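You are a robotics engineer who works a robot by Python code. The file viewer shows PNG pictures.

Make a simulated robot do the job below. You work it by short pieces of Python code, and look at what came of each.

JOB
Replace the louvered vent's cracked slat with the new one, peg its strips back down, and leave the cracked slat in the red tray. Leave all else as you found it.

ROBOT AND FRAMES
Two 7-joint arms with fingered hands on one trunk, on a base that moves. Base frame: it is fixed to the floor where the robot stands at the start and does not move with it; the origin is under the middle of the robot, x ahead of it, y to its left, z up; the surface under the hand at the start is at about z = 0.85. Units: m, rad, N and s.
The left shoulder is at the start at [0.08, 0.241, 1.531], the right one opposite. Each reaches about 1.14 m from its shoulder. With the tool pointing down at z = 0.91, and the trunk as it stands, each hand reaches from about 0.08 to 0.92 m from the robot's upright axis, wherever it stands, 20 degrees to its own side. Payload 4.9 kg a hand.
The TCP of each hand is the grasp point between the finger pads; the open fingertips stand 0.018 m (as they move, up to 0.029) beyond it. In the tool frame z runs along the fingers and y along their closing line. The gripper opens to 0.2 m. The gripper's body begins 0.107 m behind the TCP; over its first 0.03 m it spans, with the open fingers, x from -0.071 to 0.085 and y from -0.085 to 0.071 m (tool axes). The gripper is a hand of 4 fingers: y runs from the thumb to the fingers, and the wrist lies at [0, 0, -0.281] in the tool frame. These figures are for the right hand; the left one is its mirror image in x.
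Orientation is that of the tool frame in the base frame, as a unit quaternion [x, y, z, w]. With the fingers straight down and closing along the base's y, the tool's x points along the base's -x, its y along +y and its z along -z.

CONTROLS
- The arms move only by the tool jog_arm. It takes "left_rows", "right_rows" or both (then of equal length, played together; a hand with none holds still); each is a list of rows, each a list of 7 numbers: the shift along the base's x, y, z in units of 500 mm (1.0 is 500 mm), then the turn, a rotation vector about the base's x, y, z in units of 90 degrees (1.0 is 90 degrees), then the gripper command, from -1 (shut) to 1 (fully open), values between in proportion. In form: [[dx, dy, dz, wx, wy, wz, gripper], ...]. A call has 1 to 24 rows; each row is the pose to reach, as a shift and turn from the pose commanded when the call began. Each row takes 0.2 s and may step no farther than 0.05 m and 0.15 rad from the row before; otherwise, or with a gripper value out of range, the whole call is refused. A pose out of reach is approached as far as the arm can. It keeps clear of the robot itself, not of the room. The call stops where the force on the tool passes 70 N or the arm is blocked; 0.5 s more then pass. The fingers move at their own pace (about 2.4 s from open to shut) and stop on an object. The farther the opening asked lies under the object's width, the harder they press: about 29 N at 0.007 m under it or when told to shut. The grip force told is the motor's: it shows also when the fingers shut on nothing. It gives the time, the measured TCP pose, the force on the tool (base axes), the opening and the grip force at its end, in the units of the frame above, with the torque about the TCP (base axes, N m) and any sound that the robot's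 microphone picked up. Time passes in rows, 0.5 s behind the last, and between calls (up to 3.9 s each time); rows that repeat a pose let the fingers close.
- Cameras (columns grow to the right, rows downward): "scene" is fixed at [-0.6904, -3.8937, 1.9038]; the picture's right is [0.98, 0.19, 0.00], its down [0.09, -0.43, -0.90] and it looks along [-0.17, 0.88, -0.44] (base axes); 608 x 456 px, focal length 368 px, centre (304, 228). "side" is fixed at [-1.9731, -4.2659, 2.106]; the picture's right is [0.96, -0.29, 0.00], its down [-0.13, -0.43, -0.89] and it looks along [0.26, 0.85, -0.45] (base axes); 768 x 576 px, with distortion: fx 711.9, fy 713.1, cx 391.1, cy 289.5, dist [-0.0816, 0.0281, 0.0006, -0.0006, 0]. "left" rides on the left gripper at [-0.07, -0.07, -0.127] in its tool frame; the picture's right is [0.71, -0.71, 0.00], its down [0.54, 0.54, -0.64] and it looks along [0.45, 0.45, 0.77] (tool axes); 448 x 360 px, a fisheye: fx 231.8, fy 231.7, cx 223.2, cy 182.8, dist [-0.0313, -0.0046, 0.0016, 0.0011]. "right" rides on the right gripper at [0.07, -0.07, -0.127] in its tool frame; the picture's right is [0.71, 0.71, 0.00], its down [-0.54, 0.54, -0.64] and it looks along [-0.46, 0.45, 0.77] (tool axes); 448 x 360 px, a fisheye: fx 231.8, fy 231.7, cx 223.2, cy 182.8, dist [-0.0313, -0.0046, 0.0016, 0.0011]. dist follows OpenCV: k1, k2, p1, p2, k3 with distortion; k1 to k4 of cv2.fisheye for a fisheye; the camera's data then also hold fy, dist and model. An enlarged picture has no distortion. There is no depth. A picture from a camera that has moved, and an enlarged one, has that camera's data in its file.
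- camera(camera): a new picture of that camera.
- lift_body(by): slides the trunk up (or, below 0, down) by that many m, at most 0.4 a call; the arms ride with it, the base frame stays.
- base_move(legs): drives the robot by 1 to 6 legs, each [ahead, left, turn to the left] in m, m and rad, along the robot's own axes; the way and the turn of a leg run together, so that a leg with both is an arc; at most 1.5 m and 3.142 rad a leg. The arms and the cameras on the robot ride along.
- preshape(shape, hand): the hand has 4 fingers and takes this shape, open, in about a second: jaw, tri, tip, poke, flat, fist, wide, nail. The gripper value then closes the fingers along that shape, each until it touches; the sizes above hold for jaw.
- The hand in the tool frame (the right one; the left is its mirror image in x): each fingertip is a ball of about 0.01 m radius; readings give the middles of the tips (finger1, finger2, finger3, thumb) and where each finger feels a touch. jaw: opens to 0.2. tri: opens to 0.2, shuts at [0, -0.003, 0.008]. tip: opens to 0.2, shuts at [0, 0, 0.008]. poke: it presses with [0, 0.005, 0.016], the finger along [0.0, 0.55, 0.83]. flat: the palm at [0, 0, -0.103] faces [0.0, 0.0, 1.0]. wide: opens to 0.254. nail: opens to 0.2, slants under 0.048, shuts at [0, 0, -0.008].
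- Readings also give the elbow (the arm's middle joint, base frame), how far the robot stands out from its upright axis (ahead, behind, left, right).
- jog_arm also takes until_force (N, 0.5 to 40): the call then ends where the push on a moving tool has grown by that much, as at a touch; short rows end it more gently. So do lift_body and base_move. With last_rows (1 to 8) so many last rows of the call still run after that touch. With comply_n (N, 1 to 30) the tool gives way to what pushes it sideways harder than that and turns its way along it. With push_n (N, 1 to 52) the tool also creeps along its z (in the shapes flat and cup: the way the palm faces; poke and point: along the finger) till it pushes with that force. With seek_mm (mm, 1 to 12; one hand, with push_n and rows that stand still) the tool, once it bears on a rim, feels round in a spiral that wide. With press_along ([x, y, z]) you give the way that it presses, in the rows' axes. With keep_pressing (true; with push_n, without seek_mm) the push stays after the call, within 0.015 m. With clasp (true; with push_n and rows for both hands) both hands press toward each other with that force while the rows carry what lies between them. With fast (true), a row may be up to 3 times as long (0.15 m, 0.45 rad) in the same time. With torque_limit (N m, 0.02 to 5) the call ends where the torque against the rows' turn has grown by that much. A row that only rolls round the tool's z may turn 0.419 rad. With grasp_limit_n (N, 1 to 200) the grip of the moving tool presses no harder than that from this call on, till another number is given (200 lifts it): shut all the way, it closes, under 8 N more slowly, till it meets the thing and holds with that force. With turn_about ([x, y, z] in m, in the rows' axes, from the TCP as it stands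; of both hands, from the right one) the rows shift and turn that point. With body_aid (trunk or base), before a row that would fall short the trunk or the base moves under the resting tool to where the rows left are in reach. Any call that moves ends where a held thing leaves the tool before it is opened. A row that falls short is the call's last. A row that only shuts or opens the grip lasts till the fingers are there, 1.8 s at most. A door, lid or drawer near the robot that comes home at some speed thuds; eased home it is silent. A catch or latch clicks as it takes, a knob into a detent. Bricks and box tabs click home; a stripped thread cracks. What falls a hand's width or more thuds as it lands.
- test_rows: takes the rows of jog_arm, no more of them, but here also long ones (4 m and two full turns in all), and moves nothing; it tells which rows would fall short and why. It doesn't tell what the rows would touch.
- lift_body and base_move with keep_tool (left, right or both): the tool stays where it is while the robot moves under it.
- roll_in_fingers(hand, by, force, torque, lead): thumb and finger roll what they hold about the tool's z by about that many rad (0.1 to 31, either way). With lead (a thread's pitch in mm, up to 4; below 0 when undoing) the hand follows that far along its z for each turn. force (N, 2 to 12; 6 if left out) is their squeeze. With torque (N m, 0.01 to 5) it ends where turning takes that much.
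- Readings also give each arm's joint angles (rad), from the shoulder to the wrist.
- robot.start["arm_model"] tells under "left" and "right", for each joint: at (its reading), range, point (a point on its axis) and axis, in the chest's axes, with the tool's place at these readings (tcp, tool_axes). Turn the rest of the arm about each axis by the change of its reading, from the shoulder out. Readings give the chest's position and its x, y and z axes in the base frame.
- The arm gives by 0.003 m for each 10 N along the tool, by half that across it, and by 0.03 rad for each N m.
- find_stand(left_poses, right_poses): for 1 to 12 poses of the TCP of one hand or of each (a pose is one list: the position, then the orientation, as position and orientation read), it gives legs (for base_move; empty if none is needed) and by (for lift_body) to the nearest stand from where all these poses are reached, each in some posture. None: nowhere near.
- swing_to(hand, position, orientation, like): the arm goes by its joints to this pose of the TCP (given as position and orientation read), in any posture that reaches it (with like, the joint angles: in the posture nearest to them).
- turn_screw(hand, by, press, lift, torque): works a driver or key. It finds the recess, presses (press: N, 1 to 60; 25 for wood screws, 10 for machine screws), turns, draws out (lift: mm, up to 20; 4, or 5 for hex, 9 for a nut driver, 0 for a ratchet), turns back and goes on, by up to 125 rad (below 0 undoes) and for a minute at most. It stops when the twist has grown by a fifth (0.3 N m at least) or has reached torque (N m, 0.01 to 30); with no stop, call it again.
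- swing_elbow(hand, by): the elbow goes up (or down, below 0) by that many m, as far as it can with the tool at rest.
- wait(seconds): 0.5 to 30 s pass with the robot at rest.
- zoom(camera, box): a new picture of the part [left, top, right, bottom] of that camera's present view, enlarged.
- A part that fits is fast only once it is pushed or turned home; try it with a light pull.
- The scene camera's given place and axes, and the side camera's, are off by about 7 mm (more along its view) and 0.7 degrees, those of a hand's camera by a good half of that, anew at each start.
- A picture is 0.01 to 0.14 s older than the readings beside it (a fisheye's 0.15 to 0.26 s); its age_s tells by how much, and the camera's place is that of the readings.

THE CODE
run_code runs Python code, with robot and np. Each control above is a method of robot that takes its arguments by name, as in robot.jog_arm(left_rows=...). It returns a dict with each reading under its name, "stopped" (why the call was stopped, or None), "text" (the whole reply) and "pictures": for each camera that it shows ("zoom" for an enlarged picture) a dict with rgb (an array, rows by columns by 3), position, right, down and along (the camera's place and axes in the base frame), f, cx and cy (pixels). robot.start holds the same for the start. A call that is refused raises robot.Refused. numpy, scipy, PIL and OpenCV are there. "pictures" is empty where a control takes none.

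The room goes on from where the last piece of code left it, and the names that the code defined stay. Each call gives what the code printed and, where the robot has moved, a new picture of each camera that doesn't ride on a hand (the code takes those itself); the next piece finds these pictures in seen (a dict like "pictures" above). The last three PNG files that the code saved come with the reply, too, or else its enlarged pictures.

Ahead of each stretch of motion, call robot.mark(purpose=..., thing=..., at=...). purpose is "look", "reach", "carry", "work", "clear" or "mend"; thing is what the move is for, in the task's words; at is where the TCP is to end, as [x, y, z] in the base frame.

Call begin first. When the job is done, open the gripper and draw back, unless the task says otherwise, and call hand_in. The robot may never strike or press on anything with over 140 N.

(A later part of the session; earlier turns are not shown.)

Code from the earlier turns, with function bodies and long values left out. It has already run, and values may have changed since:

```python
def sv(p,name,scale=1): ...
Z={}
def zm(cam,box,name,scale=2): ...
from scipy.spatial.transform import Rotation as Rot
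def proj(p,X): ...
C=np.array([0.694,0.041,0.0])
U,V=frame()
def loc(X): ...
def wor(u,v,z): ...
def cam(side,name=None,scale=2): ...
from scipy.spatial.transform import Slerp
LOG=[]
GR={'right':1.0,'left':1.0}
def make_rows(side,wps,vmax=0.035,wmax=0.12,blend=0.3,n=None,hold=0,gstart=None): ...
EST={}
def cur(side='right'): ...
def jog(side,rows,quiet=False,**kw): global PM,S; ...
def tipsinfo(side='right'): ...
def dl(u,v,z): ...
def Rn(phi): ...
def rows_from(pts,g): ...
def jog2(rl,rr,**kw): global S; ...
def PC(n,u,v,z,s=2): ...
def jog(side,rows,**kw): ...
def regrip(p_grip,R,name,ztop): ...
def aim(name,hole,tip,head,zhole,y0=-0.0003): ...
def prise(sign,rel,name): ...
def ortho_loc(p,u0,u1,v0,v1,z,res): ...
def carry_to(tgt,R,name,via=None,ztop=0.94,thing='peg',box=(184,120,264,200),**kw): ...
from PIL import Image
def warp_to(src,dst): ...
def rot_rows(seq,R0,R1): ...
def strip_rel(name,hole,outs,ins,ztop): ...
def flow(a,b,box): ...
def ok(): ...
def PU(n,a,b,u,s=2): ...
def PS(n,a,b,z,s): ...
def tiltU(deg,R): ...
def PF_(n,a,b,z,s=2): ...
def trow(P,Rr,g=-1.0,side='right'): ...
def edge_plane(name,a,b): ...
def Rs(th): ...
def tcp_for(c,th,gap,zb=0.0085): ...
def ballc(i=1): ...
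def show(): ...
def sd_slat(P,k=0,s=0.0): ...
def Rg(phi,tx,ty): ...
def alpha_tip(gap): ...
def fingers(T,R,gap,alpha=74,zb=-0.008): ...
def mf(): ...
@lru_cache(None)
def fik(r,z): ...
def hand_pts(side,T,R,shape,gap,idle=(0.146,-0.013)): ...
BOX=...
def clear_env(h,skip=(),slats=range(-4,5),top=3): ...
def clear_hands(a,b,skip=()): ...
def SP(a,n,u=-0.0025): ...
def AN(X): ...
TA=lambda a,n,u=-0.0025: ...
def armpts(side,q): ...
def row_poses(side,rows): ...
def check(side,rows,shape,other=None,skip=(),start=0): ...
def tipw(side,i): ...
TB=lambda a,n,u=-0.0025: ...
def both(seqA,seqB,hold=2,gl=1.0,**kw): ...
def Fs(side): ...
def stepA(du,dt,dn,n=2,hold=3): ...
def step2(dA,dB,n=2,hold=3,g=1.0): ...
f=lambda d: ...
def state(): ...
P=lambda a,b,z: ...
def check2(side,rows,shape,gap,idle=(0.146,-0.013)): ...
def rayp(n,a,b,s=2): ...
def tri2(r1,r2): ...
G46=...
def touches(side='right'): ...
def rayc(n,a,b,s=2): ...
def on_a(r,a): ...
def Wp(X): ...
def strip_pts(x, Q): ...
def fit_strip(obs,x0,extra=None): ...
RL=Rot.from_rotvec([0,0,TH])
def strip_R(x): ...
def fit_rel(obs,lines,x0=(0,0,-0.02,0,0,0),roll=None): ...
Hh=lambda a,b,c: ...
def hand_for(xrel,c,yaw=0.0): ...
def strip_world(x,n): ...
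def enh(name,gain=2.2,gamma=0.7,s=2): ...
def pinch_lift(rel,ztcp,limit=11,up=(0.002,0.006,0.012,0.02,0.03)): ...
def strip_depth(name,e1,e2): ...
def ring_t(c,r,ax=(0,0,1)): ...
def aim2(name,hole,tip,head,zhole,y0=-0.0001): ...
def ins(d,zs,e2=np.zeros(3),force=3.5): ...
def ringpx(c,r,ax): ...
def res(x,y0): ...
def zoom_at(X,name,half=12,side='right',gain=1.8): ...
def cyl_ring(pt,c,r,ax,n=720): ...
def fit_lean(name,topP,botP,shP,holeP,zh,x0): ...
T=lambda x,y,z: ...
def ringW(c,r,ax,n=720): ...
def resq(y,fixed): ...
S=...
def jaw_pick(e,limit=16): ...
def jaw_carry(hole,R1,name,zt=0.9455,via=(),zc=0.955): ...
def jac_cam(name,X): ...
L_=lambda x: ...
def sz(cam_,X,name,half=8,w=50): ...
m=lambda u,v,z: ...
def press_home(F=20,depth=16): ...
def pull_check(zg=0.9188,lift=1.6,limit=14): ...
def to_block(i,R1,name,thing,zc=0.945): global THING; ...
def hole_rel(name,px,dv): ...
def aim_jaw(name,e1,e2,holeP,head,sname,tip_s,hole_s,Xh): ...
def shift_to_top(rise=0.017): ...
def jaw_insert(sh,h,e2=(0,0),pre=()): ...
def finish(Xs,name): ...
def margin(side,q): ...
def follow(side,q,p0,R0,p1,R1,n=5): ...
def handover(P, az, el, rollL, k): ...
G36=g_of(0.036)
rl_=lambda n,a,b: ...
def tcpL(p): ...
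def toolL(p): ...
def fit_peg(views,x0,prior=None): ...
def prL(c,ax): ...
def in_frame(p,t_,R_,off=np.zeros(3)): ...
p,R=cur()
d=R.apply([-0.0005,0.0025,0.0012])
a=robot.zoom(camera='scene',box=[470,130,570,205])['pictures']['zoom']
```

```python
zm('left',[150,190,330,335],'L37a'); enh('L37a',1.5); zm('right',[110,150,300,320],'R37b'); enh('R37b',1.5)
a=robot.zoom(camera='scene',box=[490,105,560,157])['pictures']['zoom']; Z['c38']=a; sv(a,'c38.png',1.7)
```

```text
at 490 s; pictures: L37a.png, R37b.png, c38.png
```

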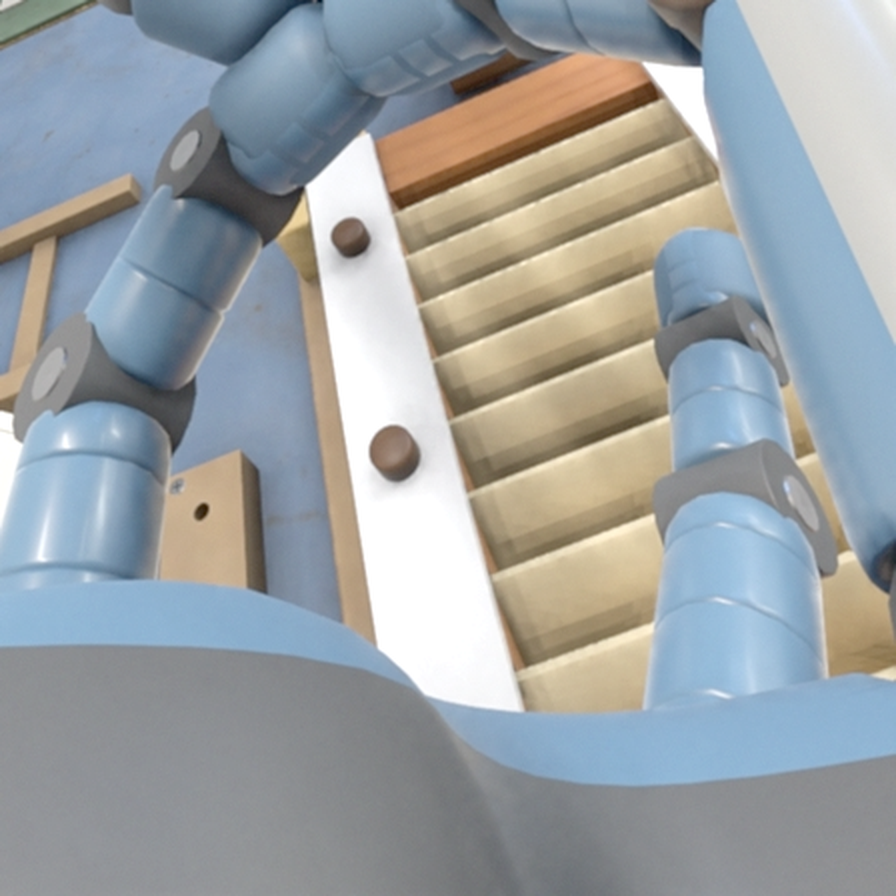

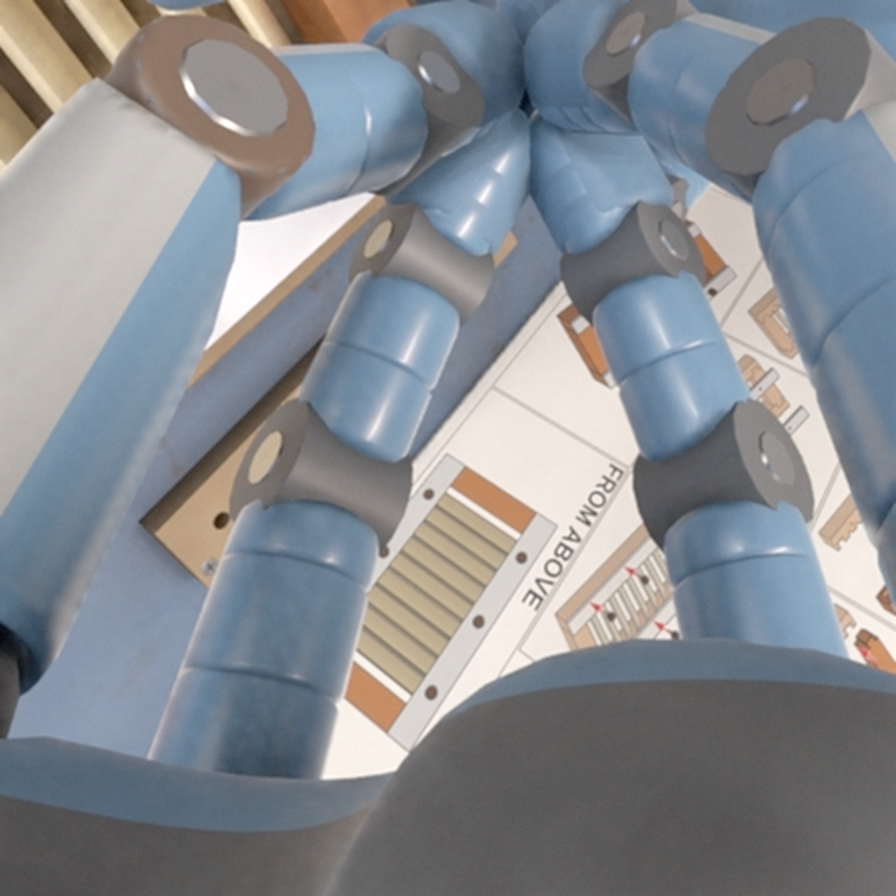

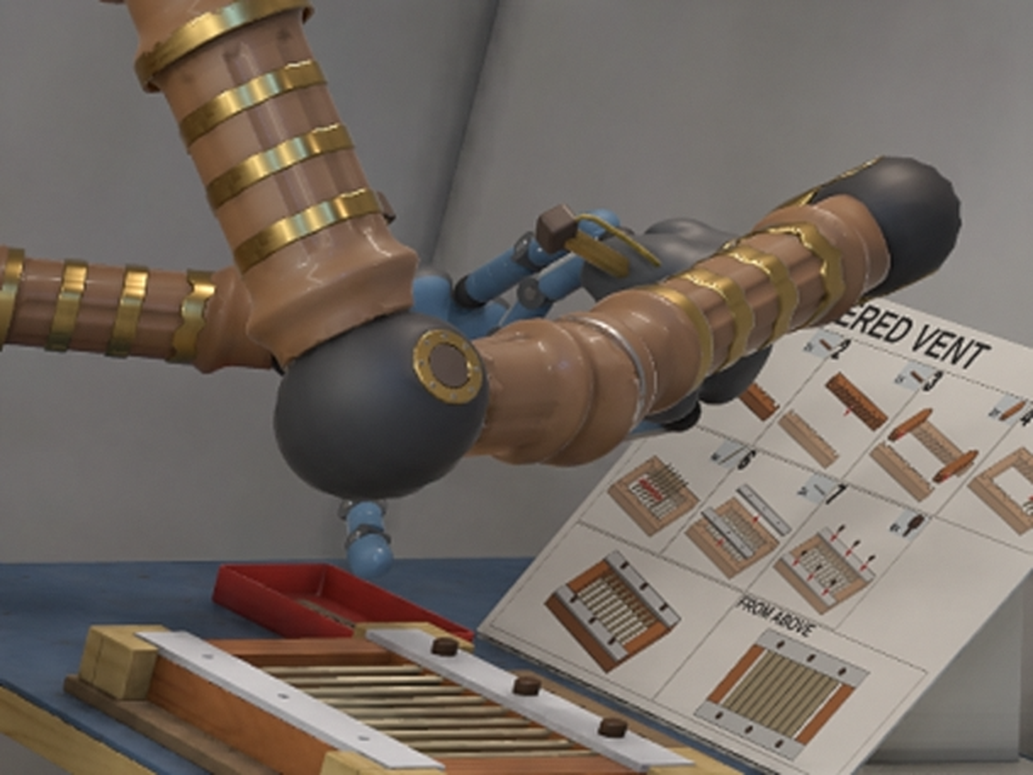

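```python
EST['right']=(PM,Rot.from_quat(S['right_orientation']))
pl,Rl=cur('left'); pr,Rr=cur()
endL=wor(0.01,0.40,1.03); endR=wor(0.05,-0.12,1.06)
rl=make_rows('left',[(pl-Rl.apply([0,0,0.04]),Rl,G46),(wor(0.01,0.28,1.09),Slerp([0,1],Rot.concatenate([Rl,Rn(0)]))(0.6)),(endL,Rn(0))],n=18,hold=3)
rr=make_rows('right',[(pr-Rr.apply([0,0,0.04]),Rr,G36),(endR,Rn(-45))],n=18,hold=3)
w=[]
for i,((a,Ra,ga),(b,Rb,gb)) in enumerate(zip(row_poses('left',rl),row_poses('right',rr))):
    A=hand_pts('left',a,Ra,'nail',0.03); B=hand_pts('right',b,Rb,'jaw',0.03); w.append((clear_hands(A,B)[0],clear_env(A,top=1)[0][0],clear_env(B,top=1)[0][0]))
print(np.array(w).T.round(0))
t_=robot.test_rows(left_rows=rl,right_rows=rr)['text']; print(t_[:60])
if t_.startswith('every') and min(x[0] for x in w[1:])>15 and min(min(x[1:]) for x in w)>20:
    robot.mark(purpose='mend',thing='fallen peg',at=list(endR))
    jog2(rl,rr); cam('right','R38'); cam('left','L38')
```

```text
[[ 21.  66.  98. 122. 131. 141. 150. 160. 171. 183. 196. 208. 222. 239. 258. 279. 303. 313. 313. 313. 313.]
 [ 50.  48.  49.  52.  66.  86. 112. 121. 131. 142. 154. 159. 162. 166. 171. 170. 161. 154. 154. 154. 154.]
 [156. 167. 172. 171. 167. 165. 162. 160. 157. 154. 150. 147. 144. 142. 140. 138. 134. 132. 132. 132. 132.]]
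every row is in reach
left fingertips at the last pose, as n
left t 495.0 None cmd [0.01 0.4  1.03] read [0.0093 0.3991 1.0312] F [1.0, 0.2, -0.4] gap 0.0467
right t 495.0 None cmd [ 0.05 -0.12  1.06] read [ 0.0487 -0.1219  1.059 ] F [-0.4, 0.5, -0.3] gap 0.0366
at 495 s; pictures: scene, side, R38.png, L38.png
```

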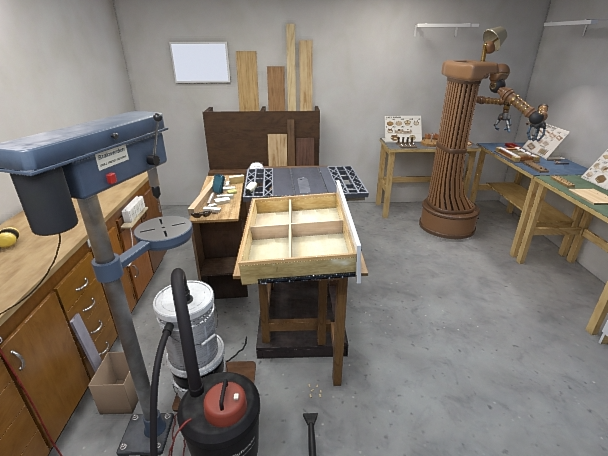

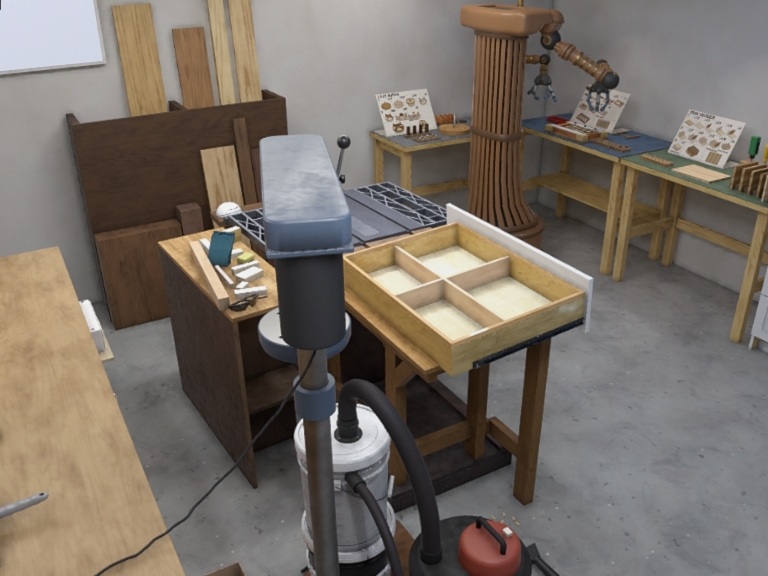

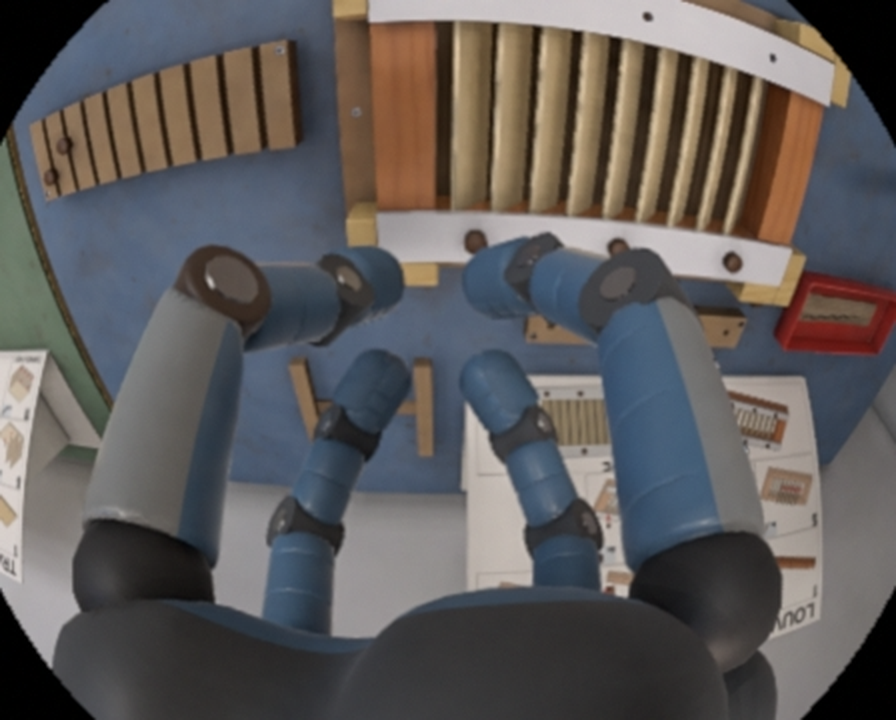

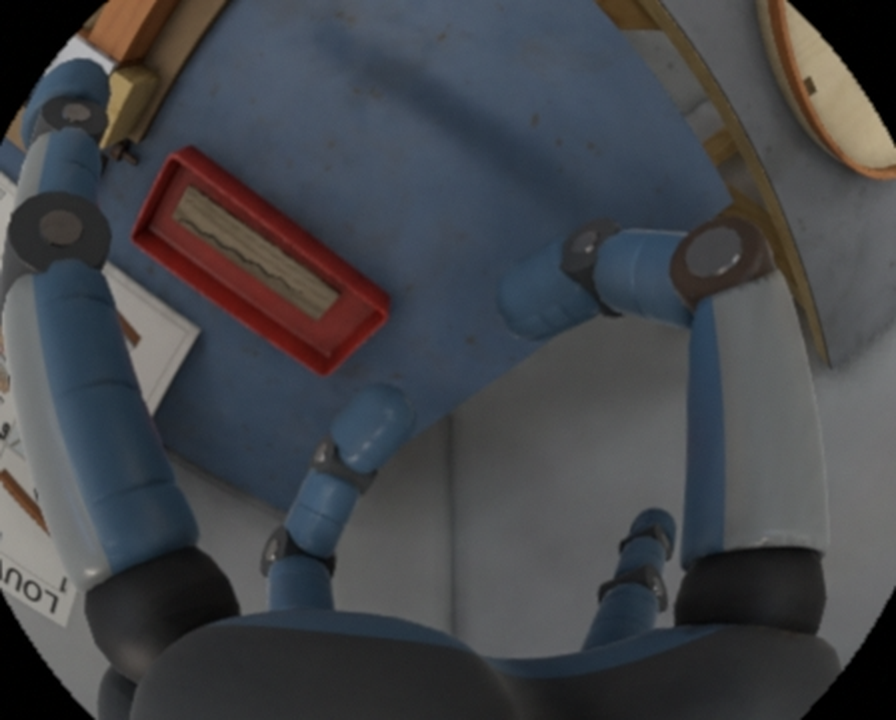

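```python
zm('left',[45,58,80,93],'q2'); enh('q2',2.2); zm('right',[350,130,410,190],'q3'); enh('q3',1.6); zm('left',[20,20,130,130],'q4'); enh('q4',2.0)
print(loc(Z['q2']['position']),PS('L38',122,152,0.858,2))
```

```text
[-0.0596  0.3291  1.1561] [0.1403 0.1834 0.858 ]
at 495 s; pictures: q2.png, q3.png, q4.png
```

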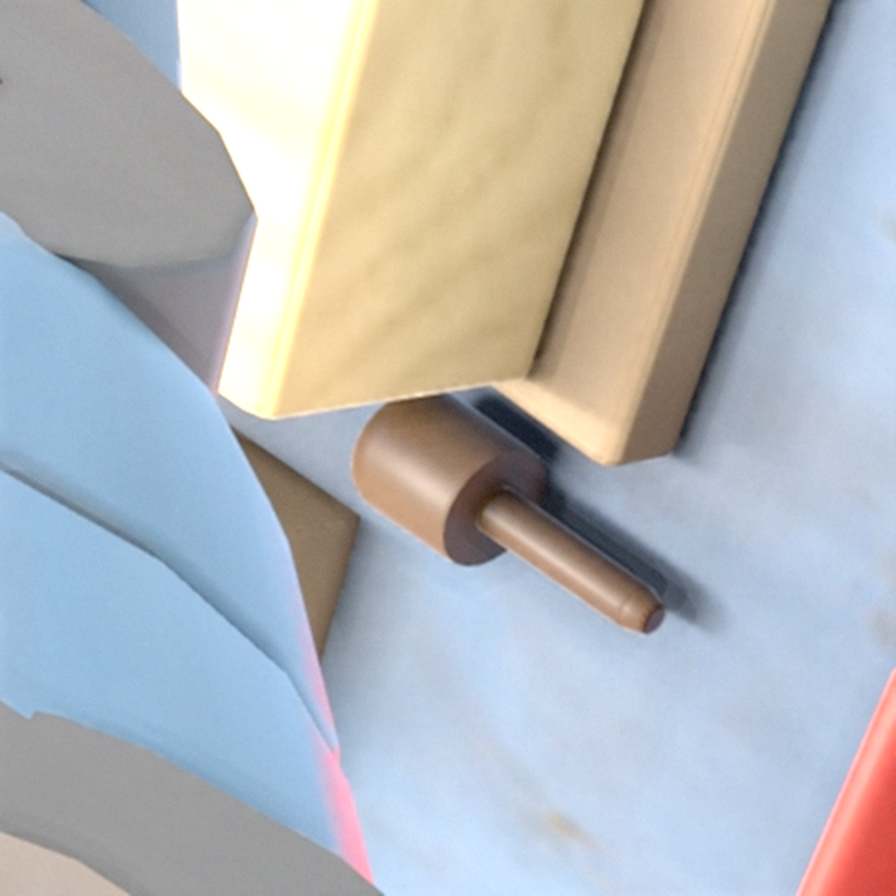

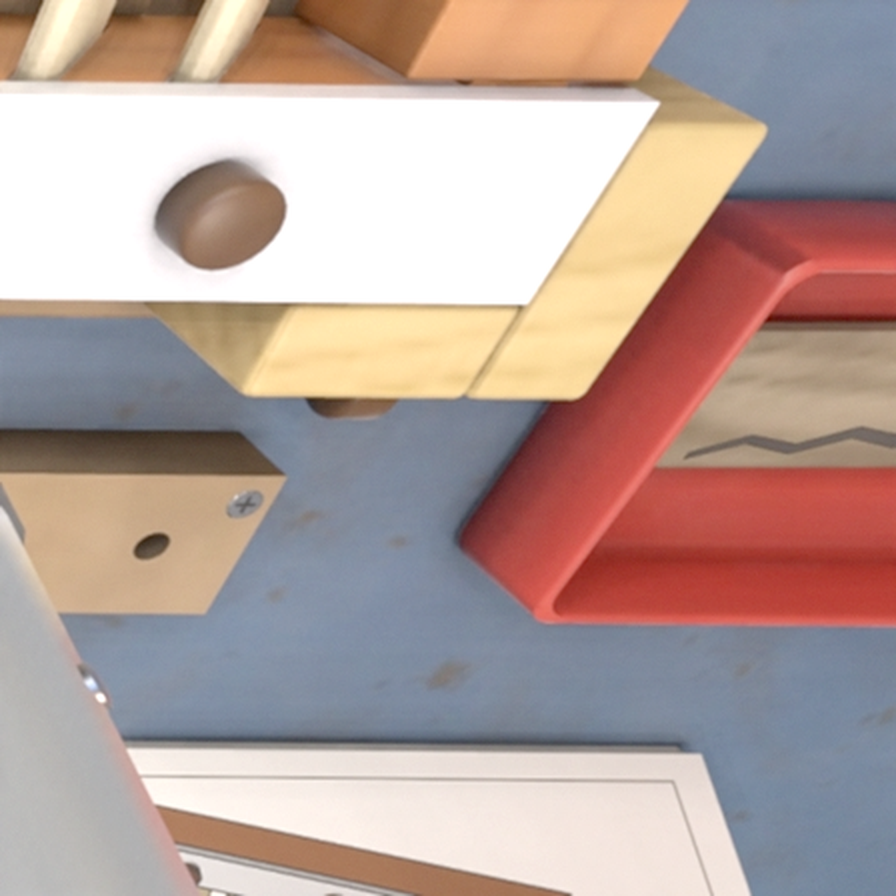

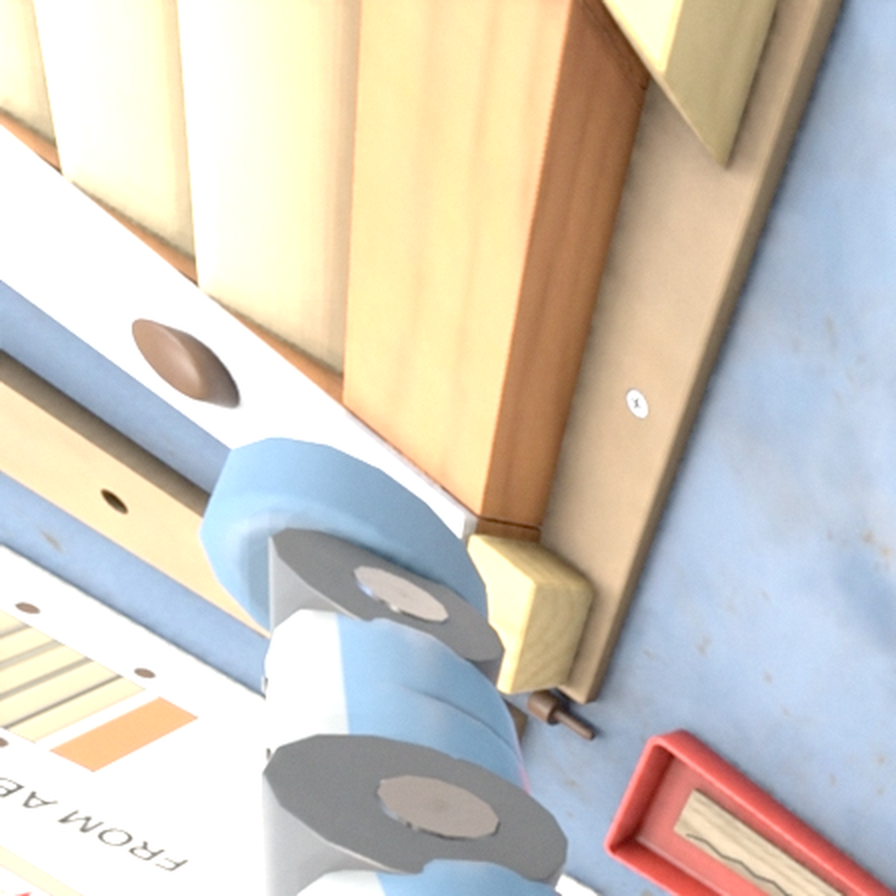

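```python
ptW=in_frame(Z['q2'],C,RL); 
def prT(c,ax): return [(c[2]-(0.8579-C[2]))*30000,ax[2]*300]
cq,aq,ringf=fit_peg([(ptW,[(352,465),(360,430),(385,403),(360,495)],[(444,540),(455,495),(490,460),(520,448),(545,465),(470,566)],[(505,490),(645,590),(480,528),(625,627)])],([0.14,0.175,0.858-C[2]],[0,1,0]),prT)
print(C, 'tip',cq+aq*0.025, 'tip seen',PS('q2',655,619,0.8579,2))
for nm,(a,b),z in (('plate top corner',(612,463),0.8625),('plate foot corner',(672,452),0.85),('plate far edge',(497,385),0.8625),('cb top corner',(275,417),0.8995),('cb foot',(527,378),0.8625),('block foot corner',(360,516),0.85)): print(nm,PS('q2',a,b,z,2).round(4))
for nm,(a,b),z in (('block top corner near',(286,474),0.8695),('block top far',(208,612),0.8695),('cb corner',(582,398),0.8995),('tray rim far',(540,620),0.88),('tray foot far',(460,540),0.85),('tray rim near',(800,262),0.88),('sheet foot',(690,752),0.851),('plate edge',(50,316),0.8625),('peg top edge',(350,418),0.864)): print(nm,PC('q3',a,b,z).round(4))
```

```text
top [140.7 175.6 857.9] axis [-0.013  1.     0.001] res [ 1.4  3.3  1.9  1.9  3.2  0.5  0.7  2.1  2.3  0.2 -6.8 -7.4 -2.7 -6.4 -0.1  0.2]
[0.694 0.041 0.   ] tip [0.1404 0.2006 0.8579] tip seen [0.14   0.2017 0.8579]
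plate top corner [0.123  0.1956 0.8625]
plate foot corner [0.1246 0.1946 0.85  ]
plate far edge [0.1238 0.1844 0.8625]
cb top corner [0.119  0.1878 0.8995]
cb foot [0.1207 0.1866 0.8625]
block foot corner [0.1581 0.1699 0.85  ]
block top corner near [0.1544 0.1712 0.8695]
block top far [0.1903 0.1721 0.8695]
cb corner [0.1185 0.1891 0.8995]
tray rim far [0.1839 0.2338 0.88  ]
tray foot far [0.1842 0.2369 0.85  ]
tray rim near [0.1012 0.2324 0.88  ]
sheet foot [0.2467 0.3283 0.851 ]
plate edge [0.1224 0.1124 0.8625]
peg top edge [0.1443 0.1825 0.864 ]
at 495 s; pictures: none, as the robot has not moved
```

```python
BOX['plate']=([-0.129,-0.19,0.85],[0.1238,0.196,0.8625]); BOX['block']=([0.1545,-0.045,0.85],[0.1903,0.172,0.8696]); BOX['cbFL']=([0.069,0.127,0.86],[0.119,0.190,0.8995])
BOX.pop('tray',None); BOX['trayR']=([0.101,0.2325,0.85],[0.185,0.238,0.88]); BOX['trayL']=([0.101,0.427,0.85],[0.185,0.433,0.88]); BOX['trayN']=([0.099,0.2325,0.85],[0.105,0.433,0.88]); BOX['trayF']=([0.180,0.2325,0.85],[0.186,0.433,0.88]); BOX['trayB']=([0.101,0.2325,0.85],[0.185,0.433,0.859])
for tilt in (0,8,12,16):
  for phi in (-90,-75):
    Rk=Rot.from_rotvec(V*np.radians(tilt))*Rn(phi)
    out=[]
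    for v_ in (0.160,0.175,0.193):
        T_=wor(0.1385,v_,0.8622)-Rk.apply([0,0,0.0077]); out.append(clear_env(hand_pts('right',T_,Rk,'poke',0.0),top=3))
    print(tilt,phi,Rk.apply([0,0,1])@U,[[(float(a),b,c) for a,b,c in o[1:]] for o in out])
for shp,z_ in (('nail',0.8515),):
    T_=wor(0.1405,0.208,z_); print(clear_env(hand_pts('right',T_,Rn(0),shp,0.026),top=6),clear_hands(hand_pts('right',T_,Rn(0),shp,0.026),hand_pts('left',*cur('left'),'nail',0.046)))
```

```text
0 -90 0.0 [[(-9.5, 'x+1', 'cbFL'), (-4.5, 'x+1', 'fstile')], [(-4.8, 'x+1', 'fstrip'), (-1.8, 'x+1', 'fstile')], [(2.4, 'th2', 'table'), (4.7, 'th2', 'plate')]]
0 -75 0.0 [[(-4.9, 'x+1', 'fstrip'), (-1.8, 'x+1', 'fstile')], [(2.4, 'th2', 'table'), (4.9, 'th2', 'plate')], [(3.0, 'th1', 'cbFL'), (4.9, 'th2', 'plate')]]
8 -90 -0.1391731009600655 [[(-1.9, 'x+1', 'cbFL'), (2.4, 'th2', 'table')], [(-0.5, 'x+1', 'fstrip'), (2.4, 'th2', 'table')], [(2.4, 'th2', 'table'), (4.7, 'th2', 'plate')]]
8 -75 -0.1391731009600655 [[(-0.7, 'x+1', 'fstrip'), (2.4, 'th2', 'table')], [(2.4, 'th2', 'table'), (4.9, 'th2', 'plate')], [(4.9, 'th2', 'plate'), (7.2, 'x+2', 'cbFL')]]
12 -90 -0.20791169081775931 [[(1.6, 'x+1', 'cbFL'), (2.4, 'th2', 'table')], [(2.4, 'th2', 'table'), (2.4, 'x+1', 'fstrip')], [(2.4, 'th2', 'table'), (4.7, 'th2', 'plate')]]
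12 -75 -0.20791169081775934 [[(2.1, 'x+1', 'fstrip'), (2.4, 'th2', 'table')], [(2.4, 'th2', 'table'), (4.9, 'th2', 'plate')], [(4.9, 'th2', 'plate'), (8.5, 'x+2', 'cbFL')]]
16 -90 -0.27563735581699916 [[(3.8, 'th2', 'block'), (3.9, 'x+1', 'fstrip')], [(3.8, 'th2', 'block'), (4.8, 'th2', 'plate')], [(4.8, 'th2', 'plate'), (5.1, 'x+1', 'cbFL')]]
16 -75 -0.2756373558169992 [[(4.3, 'x+1', 'cbFL'), (4.7, 'th2', 'block')], [(4.3, 'x+1', 'cbFL'), (4.4, 'f21', 'trayR')], [(4.9, 'th2', 'plate'), (7.6, 'f21', 'trayR')]]
[(np.float64(-4.5), 'x+2', 'trayB'), (np.float64(-0.5), 'f22', 'table'), (np.float64(1.0), 'th1', 'plate'), (np.float64(4.0), 'x-2', 'block'), (np.float64(6.0), 'th1', 'cbFL'), (np.float64(12.5), 'f21', 'trayF')] (np.float64(54.2), 'cam', 'x-2')
at 495 s; pictures: none, as the robot has not moved
```

```python
import inspect
zm('side',[535,90,635,165],'a1'); 
cam('left','a2'); cam('right','a3')
print(loc(cur()[0]),loc(cur('left')[0]))
```

```text
[ 0.05 -0.12  1.06] [0.01 0.4  1.03]
at 495 s; pictures: a1.png, a2.png, a3.png
```

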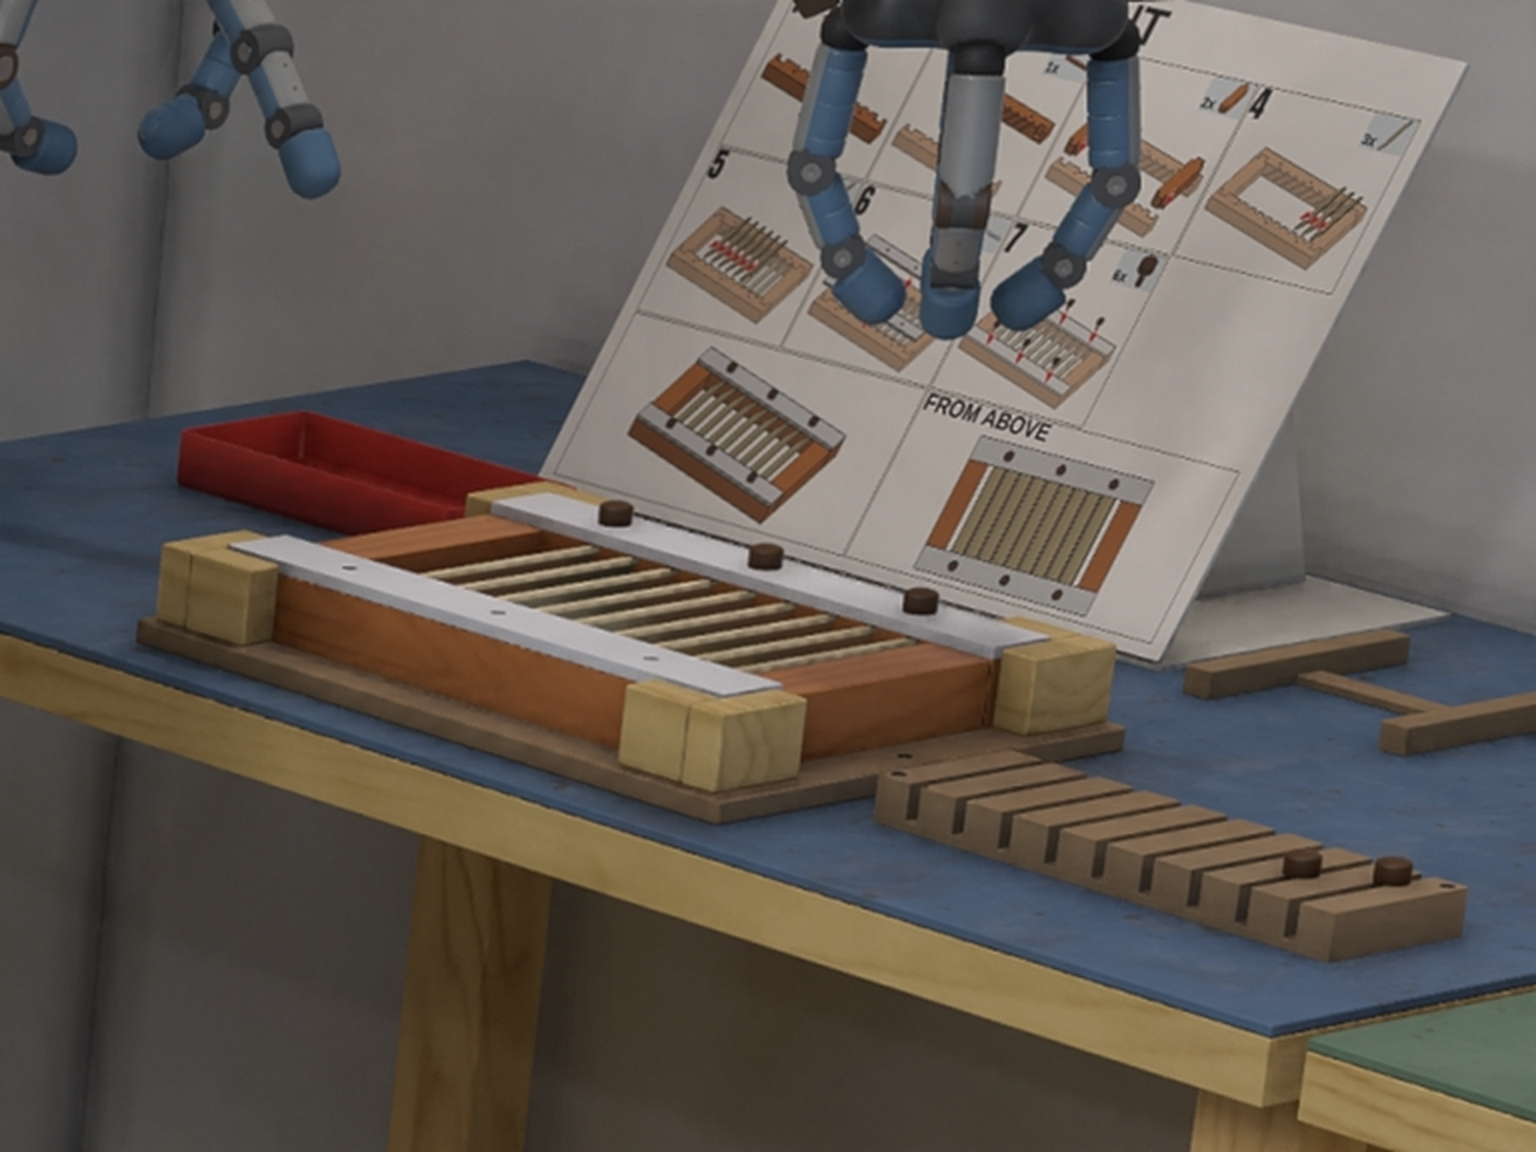

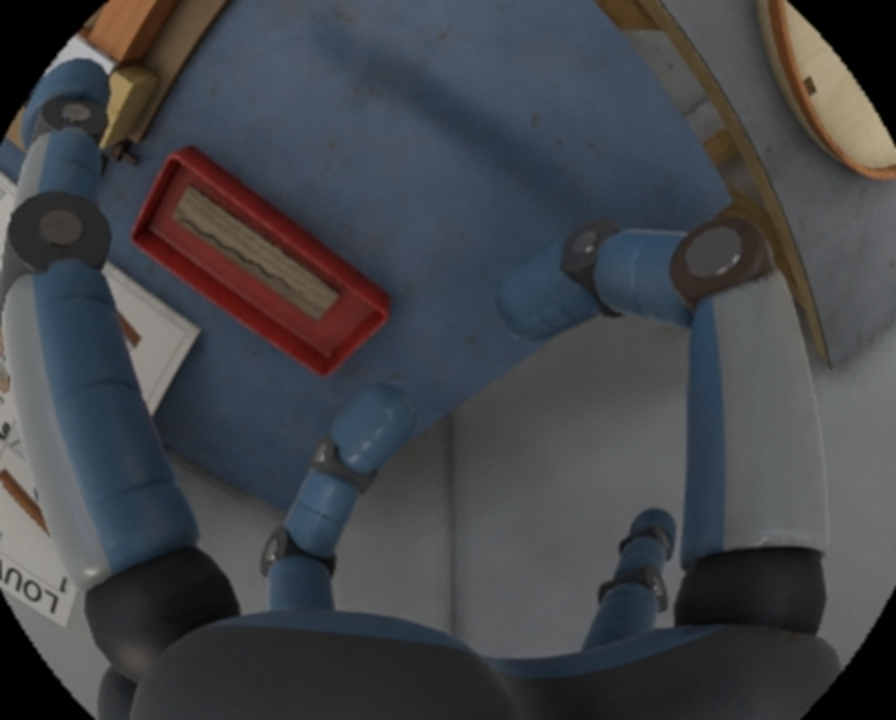

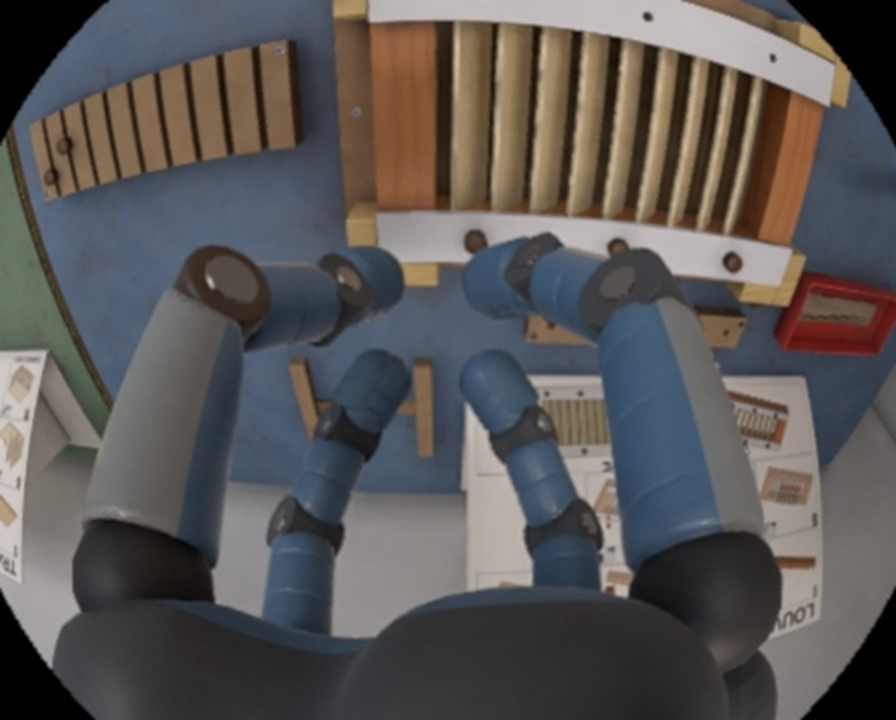

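```python
Rp=Rot.from_rotvec(V*np.radians(15.5))*Rn(-75)
def Tp(u,v,z): return wor(u,v,z)-Rp.apply([0,0,0.0077])
for v in (0.150,0.158,0.165,0.175,0.185,0.193):
    print(v,clear_env(hand_pts('right',Tp(0.1385,v,0.8625),Rp,'poke',0.0),top=5))
for z in (0.87,0.88,0.9,0.92):
    print(z,clear_env(hand_pts('right',Tp(0.1385,0.158,z),Rp,'poke',0.0),top=4))
print(clear_hands(hand_pts('right',Tp(0.1385,0.193,0.8625),Rp,'poke',0.0),hand_pts('left',*cur('left'),'nail',0.046)))
rows=make_rows('right',[(Tp(0.1385,0.13,0.97),Rp),(Tp(0.1385,0.155,0.915),Rp)],vmax=0.04)
print(len(rows),robot.test_rows(right_rows=rows)['text'])
print([ (i,l['right_fingertips'],l['right_finger_gap']) for i,l in enumerate(LOG) if 'poke' in str(l.get('right_shape',''))][:5])
print(S.keys())
```

```text
0.15 [(np.float64(2.7), 'th2', 'table'), (np.float64(3.3), 'x+1', 'fstrip'), (np.float64(4.3), 'x+1', 'cbFL'), (np.float64(4.7), 'th2', 'block'), (np.float64(4.9), 'th2', 'plate')]
0.158 [(np.float64(2.7), 'th2', 'table'), (np.float64(4.0), 'x+1', 'fstrip'), (np.float64(4.3), 'x+1', 'cbFL'), (np.float64(4.7), 'th2', 'block'), (np.float64(4.9), 'th2', 'plate')]
0.165 [(np.float64(2.7), 'th2', 'table'), (np.float64(4.3), 'x+1', 'cbFL'), (np.float64(4.7), 'th2', 'block'), (np.float64(4.9), 'th2', 'plate'), (np.float64(7.4), 'x+1', 'fstrip')]
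0.175 [(np.float64(2.7), 'th2', 'table'), (np.float64(4.3), 'x+1', 'cbFL'), (np.float64(4.7), 'th2', 'block'), (np.float64(4.9), 'f21', 'trayR'), (np.float64(4.9), 'th2', 'plate')]
0.185 [(np.float64(2.7), 'th2', 'table'), (np.float64(4.9), 'th2', 'plate'), (np.float64(5.1), 'f21', 'trayR'), (np.float64(6.3), 'x+2', 'cbFL'), (np.float64(7.1), 'th2', 'block')]
0.193 [(np.float64(2.7), 'th2', 'table'), (np.float64(4.9), 'th2', 'plate'), (np.float64(8.0), 'f21', 'trayR'), (np.float64(9.5), 'x-1', 'block'), (np.float64(9.7), 'x+2', 'cbFL')]
0.87 [(np.float64(5.8), 'th2', 'block'), (np.float64(6.8), 'th2', 'plate'), (np.float64(9.7), 'th2', 'cbFL'), (np.float64(10.2), 'th2', 'table')]
0.88 [(np.float64(9.0), 'th2', 'block'), (np.float64(9.7), 'th2', 'cbFL'), (np.float64(13.1), 'th2', 'plate'), (np.float64(20.2), 'th2', 'table')]
0.9 [(np.float64(9.7), 'th2', 'cbFL'), (np.float64(24.4), 'th2', 'block'), (np.float64(29.1), 'th2', 'lrail'), (np.float64(30.1), 'x-0', 'sheet')]
0.92 [(np.float64(18.5), 'th2', 'cbFL'), (np.float64(35.2), 'th2', 'fstrip'), (np.float64(36.4), 'th2', 'lrail'), (np.float64(38.1), 'th2', 'fstile')]
(np.float64(91.4), 'body', 'x-2')
10 every row is in reach
right fingertips at the last pose, as now bent (base frame): [[0.767, 0.224, 0.921], [0.795, 0.251, 0.912], [0.821, 0.221, 0.907], [0.793, 0.195, 0.916]]
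[]
dict_keys(['stopped', 'text', 't', 'left_position', 'left_orientation', 'left_ft_force', 'left_mean force', 'left_ft_torque', 'left_finger_gap', 'left_finger_force', 'left_shape', 'left_fingertips', 'left_joint angles', 'left_elbow', 'right_position', 'right_orientation', 'right_ft_force', 'right_mean force', 'right_ft_torque', 'right_finger_gap', 'right_finger_force', 'right_shape', 'right_fingertips', 'right_joint angles', 'right_elbow', "left joints allow a turn about the tool's z of", "right joints allow a turn about the tool's z of", 'trunk travel left (down, up)', 'robot x, y, heading', 'stands out', 'chest position', 'chest axes', 'pictures'])
at 495 s; pictures: scene, side
```

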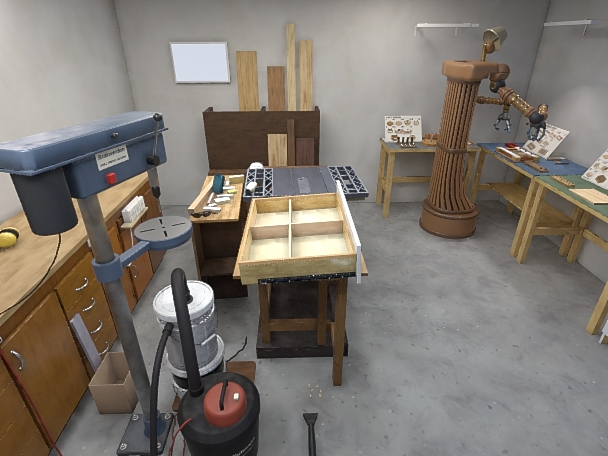

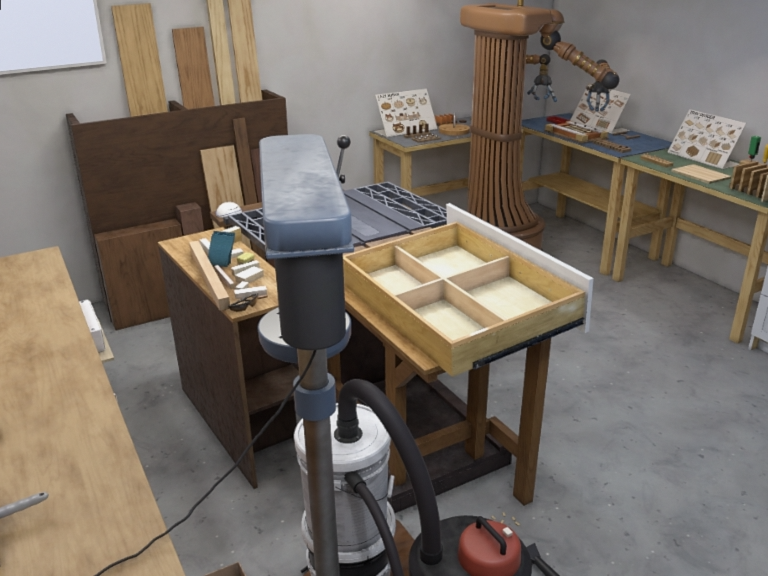

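```python
robot.mark(purpose='mend',thing='fallen peg',at=list(Tp(0.1385,0.158,0.8625)))
S=robot.preshape(shape='poke',hand='right'); LOG.append(S)
print(S['text'])
```

```text
t: 496.6
left_position: [0.6134, 0.4321, 1.0308]
left_orientation: [0.624, 0.781, 0.001, -0.002]
left_ft_force: [-0.1, 1.0, 1.1]
left_ft_torque: [0.01, -0.03, -0.02]
left_finger_gap: 0.0467
left_finger_force: 0.1
left_shape: nail
left_fingertips: [[-0.1466, -0.0004, -0.0133], [0.0002, 0.0331, -0.0076], [0.1458, -0.0002, -0.0126], [-0.0002, -0.0334, -0.008]]
left_joint angles: [1.147, 1.094, -1.824, 2.094, 1.031, -1.609, 0.946]
left_elbow: [0.2735, 0.6743, 1.3188]
right_position: [0.769, -0.0667, 1.059]
right_orientation: [0.274, 0.962, -0.003, 0.001]
right_ft_force: [-0.1, -1.0, -0.6]
right_ft_torque: [0.0, 0.03, -0.01]
right_finger_gap: 0.0002
right_finger_force: 0.0
right_shape: poke
right_fingertips: [[0.0321, -0.0004, -0.0369], [-0.0001, 0.0329, -0.0371], [-0.0322, 0.0002, -0.037], [0.0002, 0.0038, 0.0059]]
right_joint angles: [1.148, 1.08, -1.733, 2.091, 1.063, -1.684, 0.213]
right_elbow: [0.5941, -0.4402, 1.3151]
trunk travel left (down, up): [-0.55, 0.29]
robot x, y, heading: [0.1646, 0.0429, 0.275]
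stands out: [0.638, 0.3, 0.669, 0.67]
chest position: [0.1724, 0.0421, 1.5333]
chest axes: [[0.9622, 0.2722, -0.0037], [-0.2722, 0.9622, 0.0], [0.0036, 0.001, 1.0]]
at 497 s; pictures: scene, side
```

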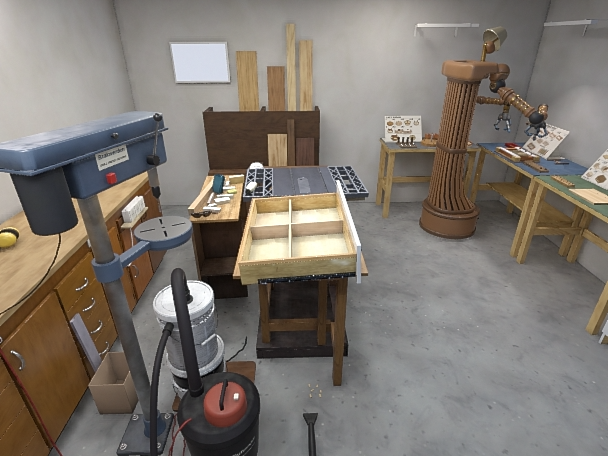

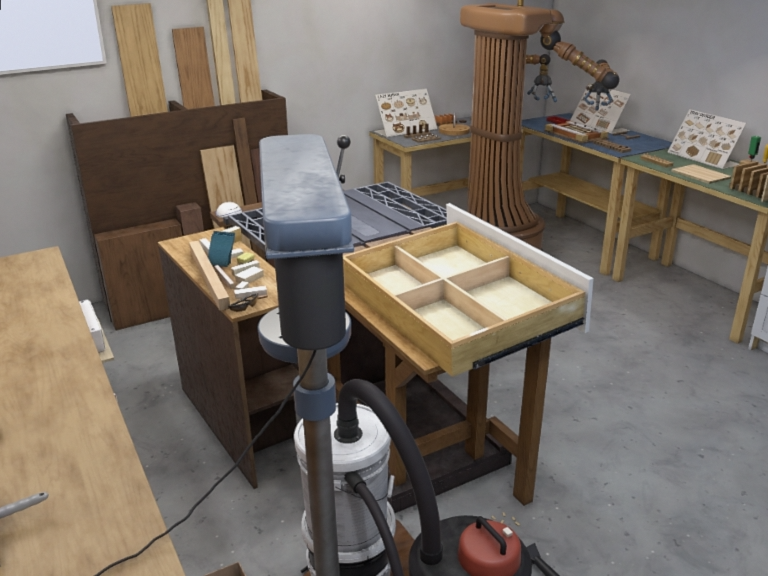

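```python
src=inspect.getsource(hand_pts).replace("{'f2':((0,1),0.034,-0.038),'x+':((1,0),0.034,-0.038),'x-':((-1,0),0.034,-0.038),'th':((0,-1),-0.0006,0.0075)}","{'f2':((0,1),0.0325,-0.037),'x+':((1,0),0.0325,-0.037),'x-':((-1,0),0.0325,-0.037),'th':((0,-1),-0.0042,0.006)}")
exec(src)
GR['right']=1.0
print(fik(0.0325,-0.037)); print(fik(-0.0042,0.006))
a=zm('side',[580,72,620,116],'a1')
from PIL import ImageDraw
im=Image.open('a1.png').convert('RGB'); d=ImageDraw.Draw(im)
nm,X,r=hand_pts('right',*cur(),'poke',0)
W=np.array([wor(*x) for x in X]); uv=proj(a,W)
print(a['rgb'].shape,a['f'])
dist=np.linalg.norm(W[0]-a['position'])
off=np.array([16,4])*16/40
for n_,p_,r_ in zip(nm,uv,r):
    if n_ in('body','wrist','cam'): continue
    rr=r_*a['f']/dist*2; q=(p_+off)*2; d.ellipse([q[0]-rr,q[1]-rr,q[0]+rr,q[1]+rr],outline=(255,255,0))
im.save('a1.png')
BP=np.array([0,0.0042,0.006])
res=[]
for phi in range(-135,136,15):
  for tv in (0,5,10,15,20,25):
    for tu in (-20,-10,0,10,20):
        R_=Rot.from_rotvec(V*np.radians(tv))*Rot.from_rotvec(U*np.radians(tu))*Rn(phi)
        w=[]
        for v in (0.160,0.177,0.193):
            c=[x for x in clear_env(hand_pts('right',wor(0.139,v,0.8625)-R_.apply(BP),R_,'poke',0.0),slats=[],top=8) if not (x[1]=='th2' and x[2] in('table',))]
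            w.append([x for x in c if not (x[1]=='th2' and x[0]>4)][0])
        res.append((min(w),phi,tv,tu))
res.sort(reverse=True)
for r_ in res[:25]: print(r_)
```

```text
(array([[ 0.059 , -0.1125],
       [ 0.092 , -0.0553],
       [ 0.0563, -0.0313],
       [ 0.0325, -0.037 ]]), array([-0.5237,  0.9783,  1.8043]))
(array([[ 0.059 , -0.1125],
       [ 0.0279, -0.0543],
       [ 0.0077, -0.0163],
       [-0.0042,  0.006 ]]), array([0.49, 0.49, 0.49]))
(576, 768, 3) 8984.1
((np.float64(5.2), 'x-2', 'cbFL'), 75, 20, -10)
((np.float64(4.4), 'x-1', 'block'), -30, 25, 0)
((np.float64(3.9), 'th2', 'block'), 75, 20, 0)
((np.float64(3.9), 'f21', 'trayF'), -30, 20, 0)
((np.float64(3.1), 'th2', 'block'), 75, 25, -10)
((np.float64(2.8), 'x-1', 'block'), -15, 20, 10)
((np.float64(2.8), 'th2', 'block'), 90, 20, 10)
((np.float64(2.6), 'f21', 'block'), 0, 20, 0)
((np.float64(2.5), 'th2', 'block'), 90, 20, 0)
((np.float64(2.5), 'th2', 'block'), -90, 20, 0)
((np.float64(2.2), 'x+2', 'block'), 75, 25, 0)
((np.float64(2.2), 'th2', 'block'), 90, 20, -10)
((np.float64(2.2), 'th2', 'block'), -90, 20, 10)
((np.float64(2.1), 'f21', 'block'), 0, 20, 10)
((np.float64(2.0), 'th1', 'cbFL'), -30, 15, 0)
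((np.float64(2.0), 'f21', 'block'), -15, 20, 0)
((np.float64(1.9), 'x+2', 'trayF'), 75, 25, -20)
((np.float64(1.9), 'f21', 'trayR'), -75, 20, 0)
((np.float64(1.9), 'f21', 'block'), 15, 20, 0)
((np.float64(1.8), 'x-1', 'fstrip'), 75, 20, 10)
((np.float64(1.8), 'x+2', 'trayF'), 75, 20, -20)
((np.float64(1.7), 'x+2', 'trayF'), 75, 15, -20)
((np.float64(1.6), 'x-1', 'fstrip'), 75, 15, -10)
((np.float64(1.6), 'x+1', 'fstrip'), -75, 15, 10)
((np.float64(1.6), 'f21', 'block'), -15, 20, -10)
at 497 s; pictures: a1.png
```

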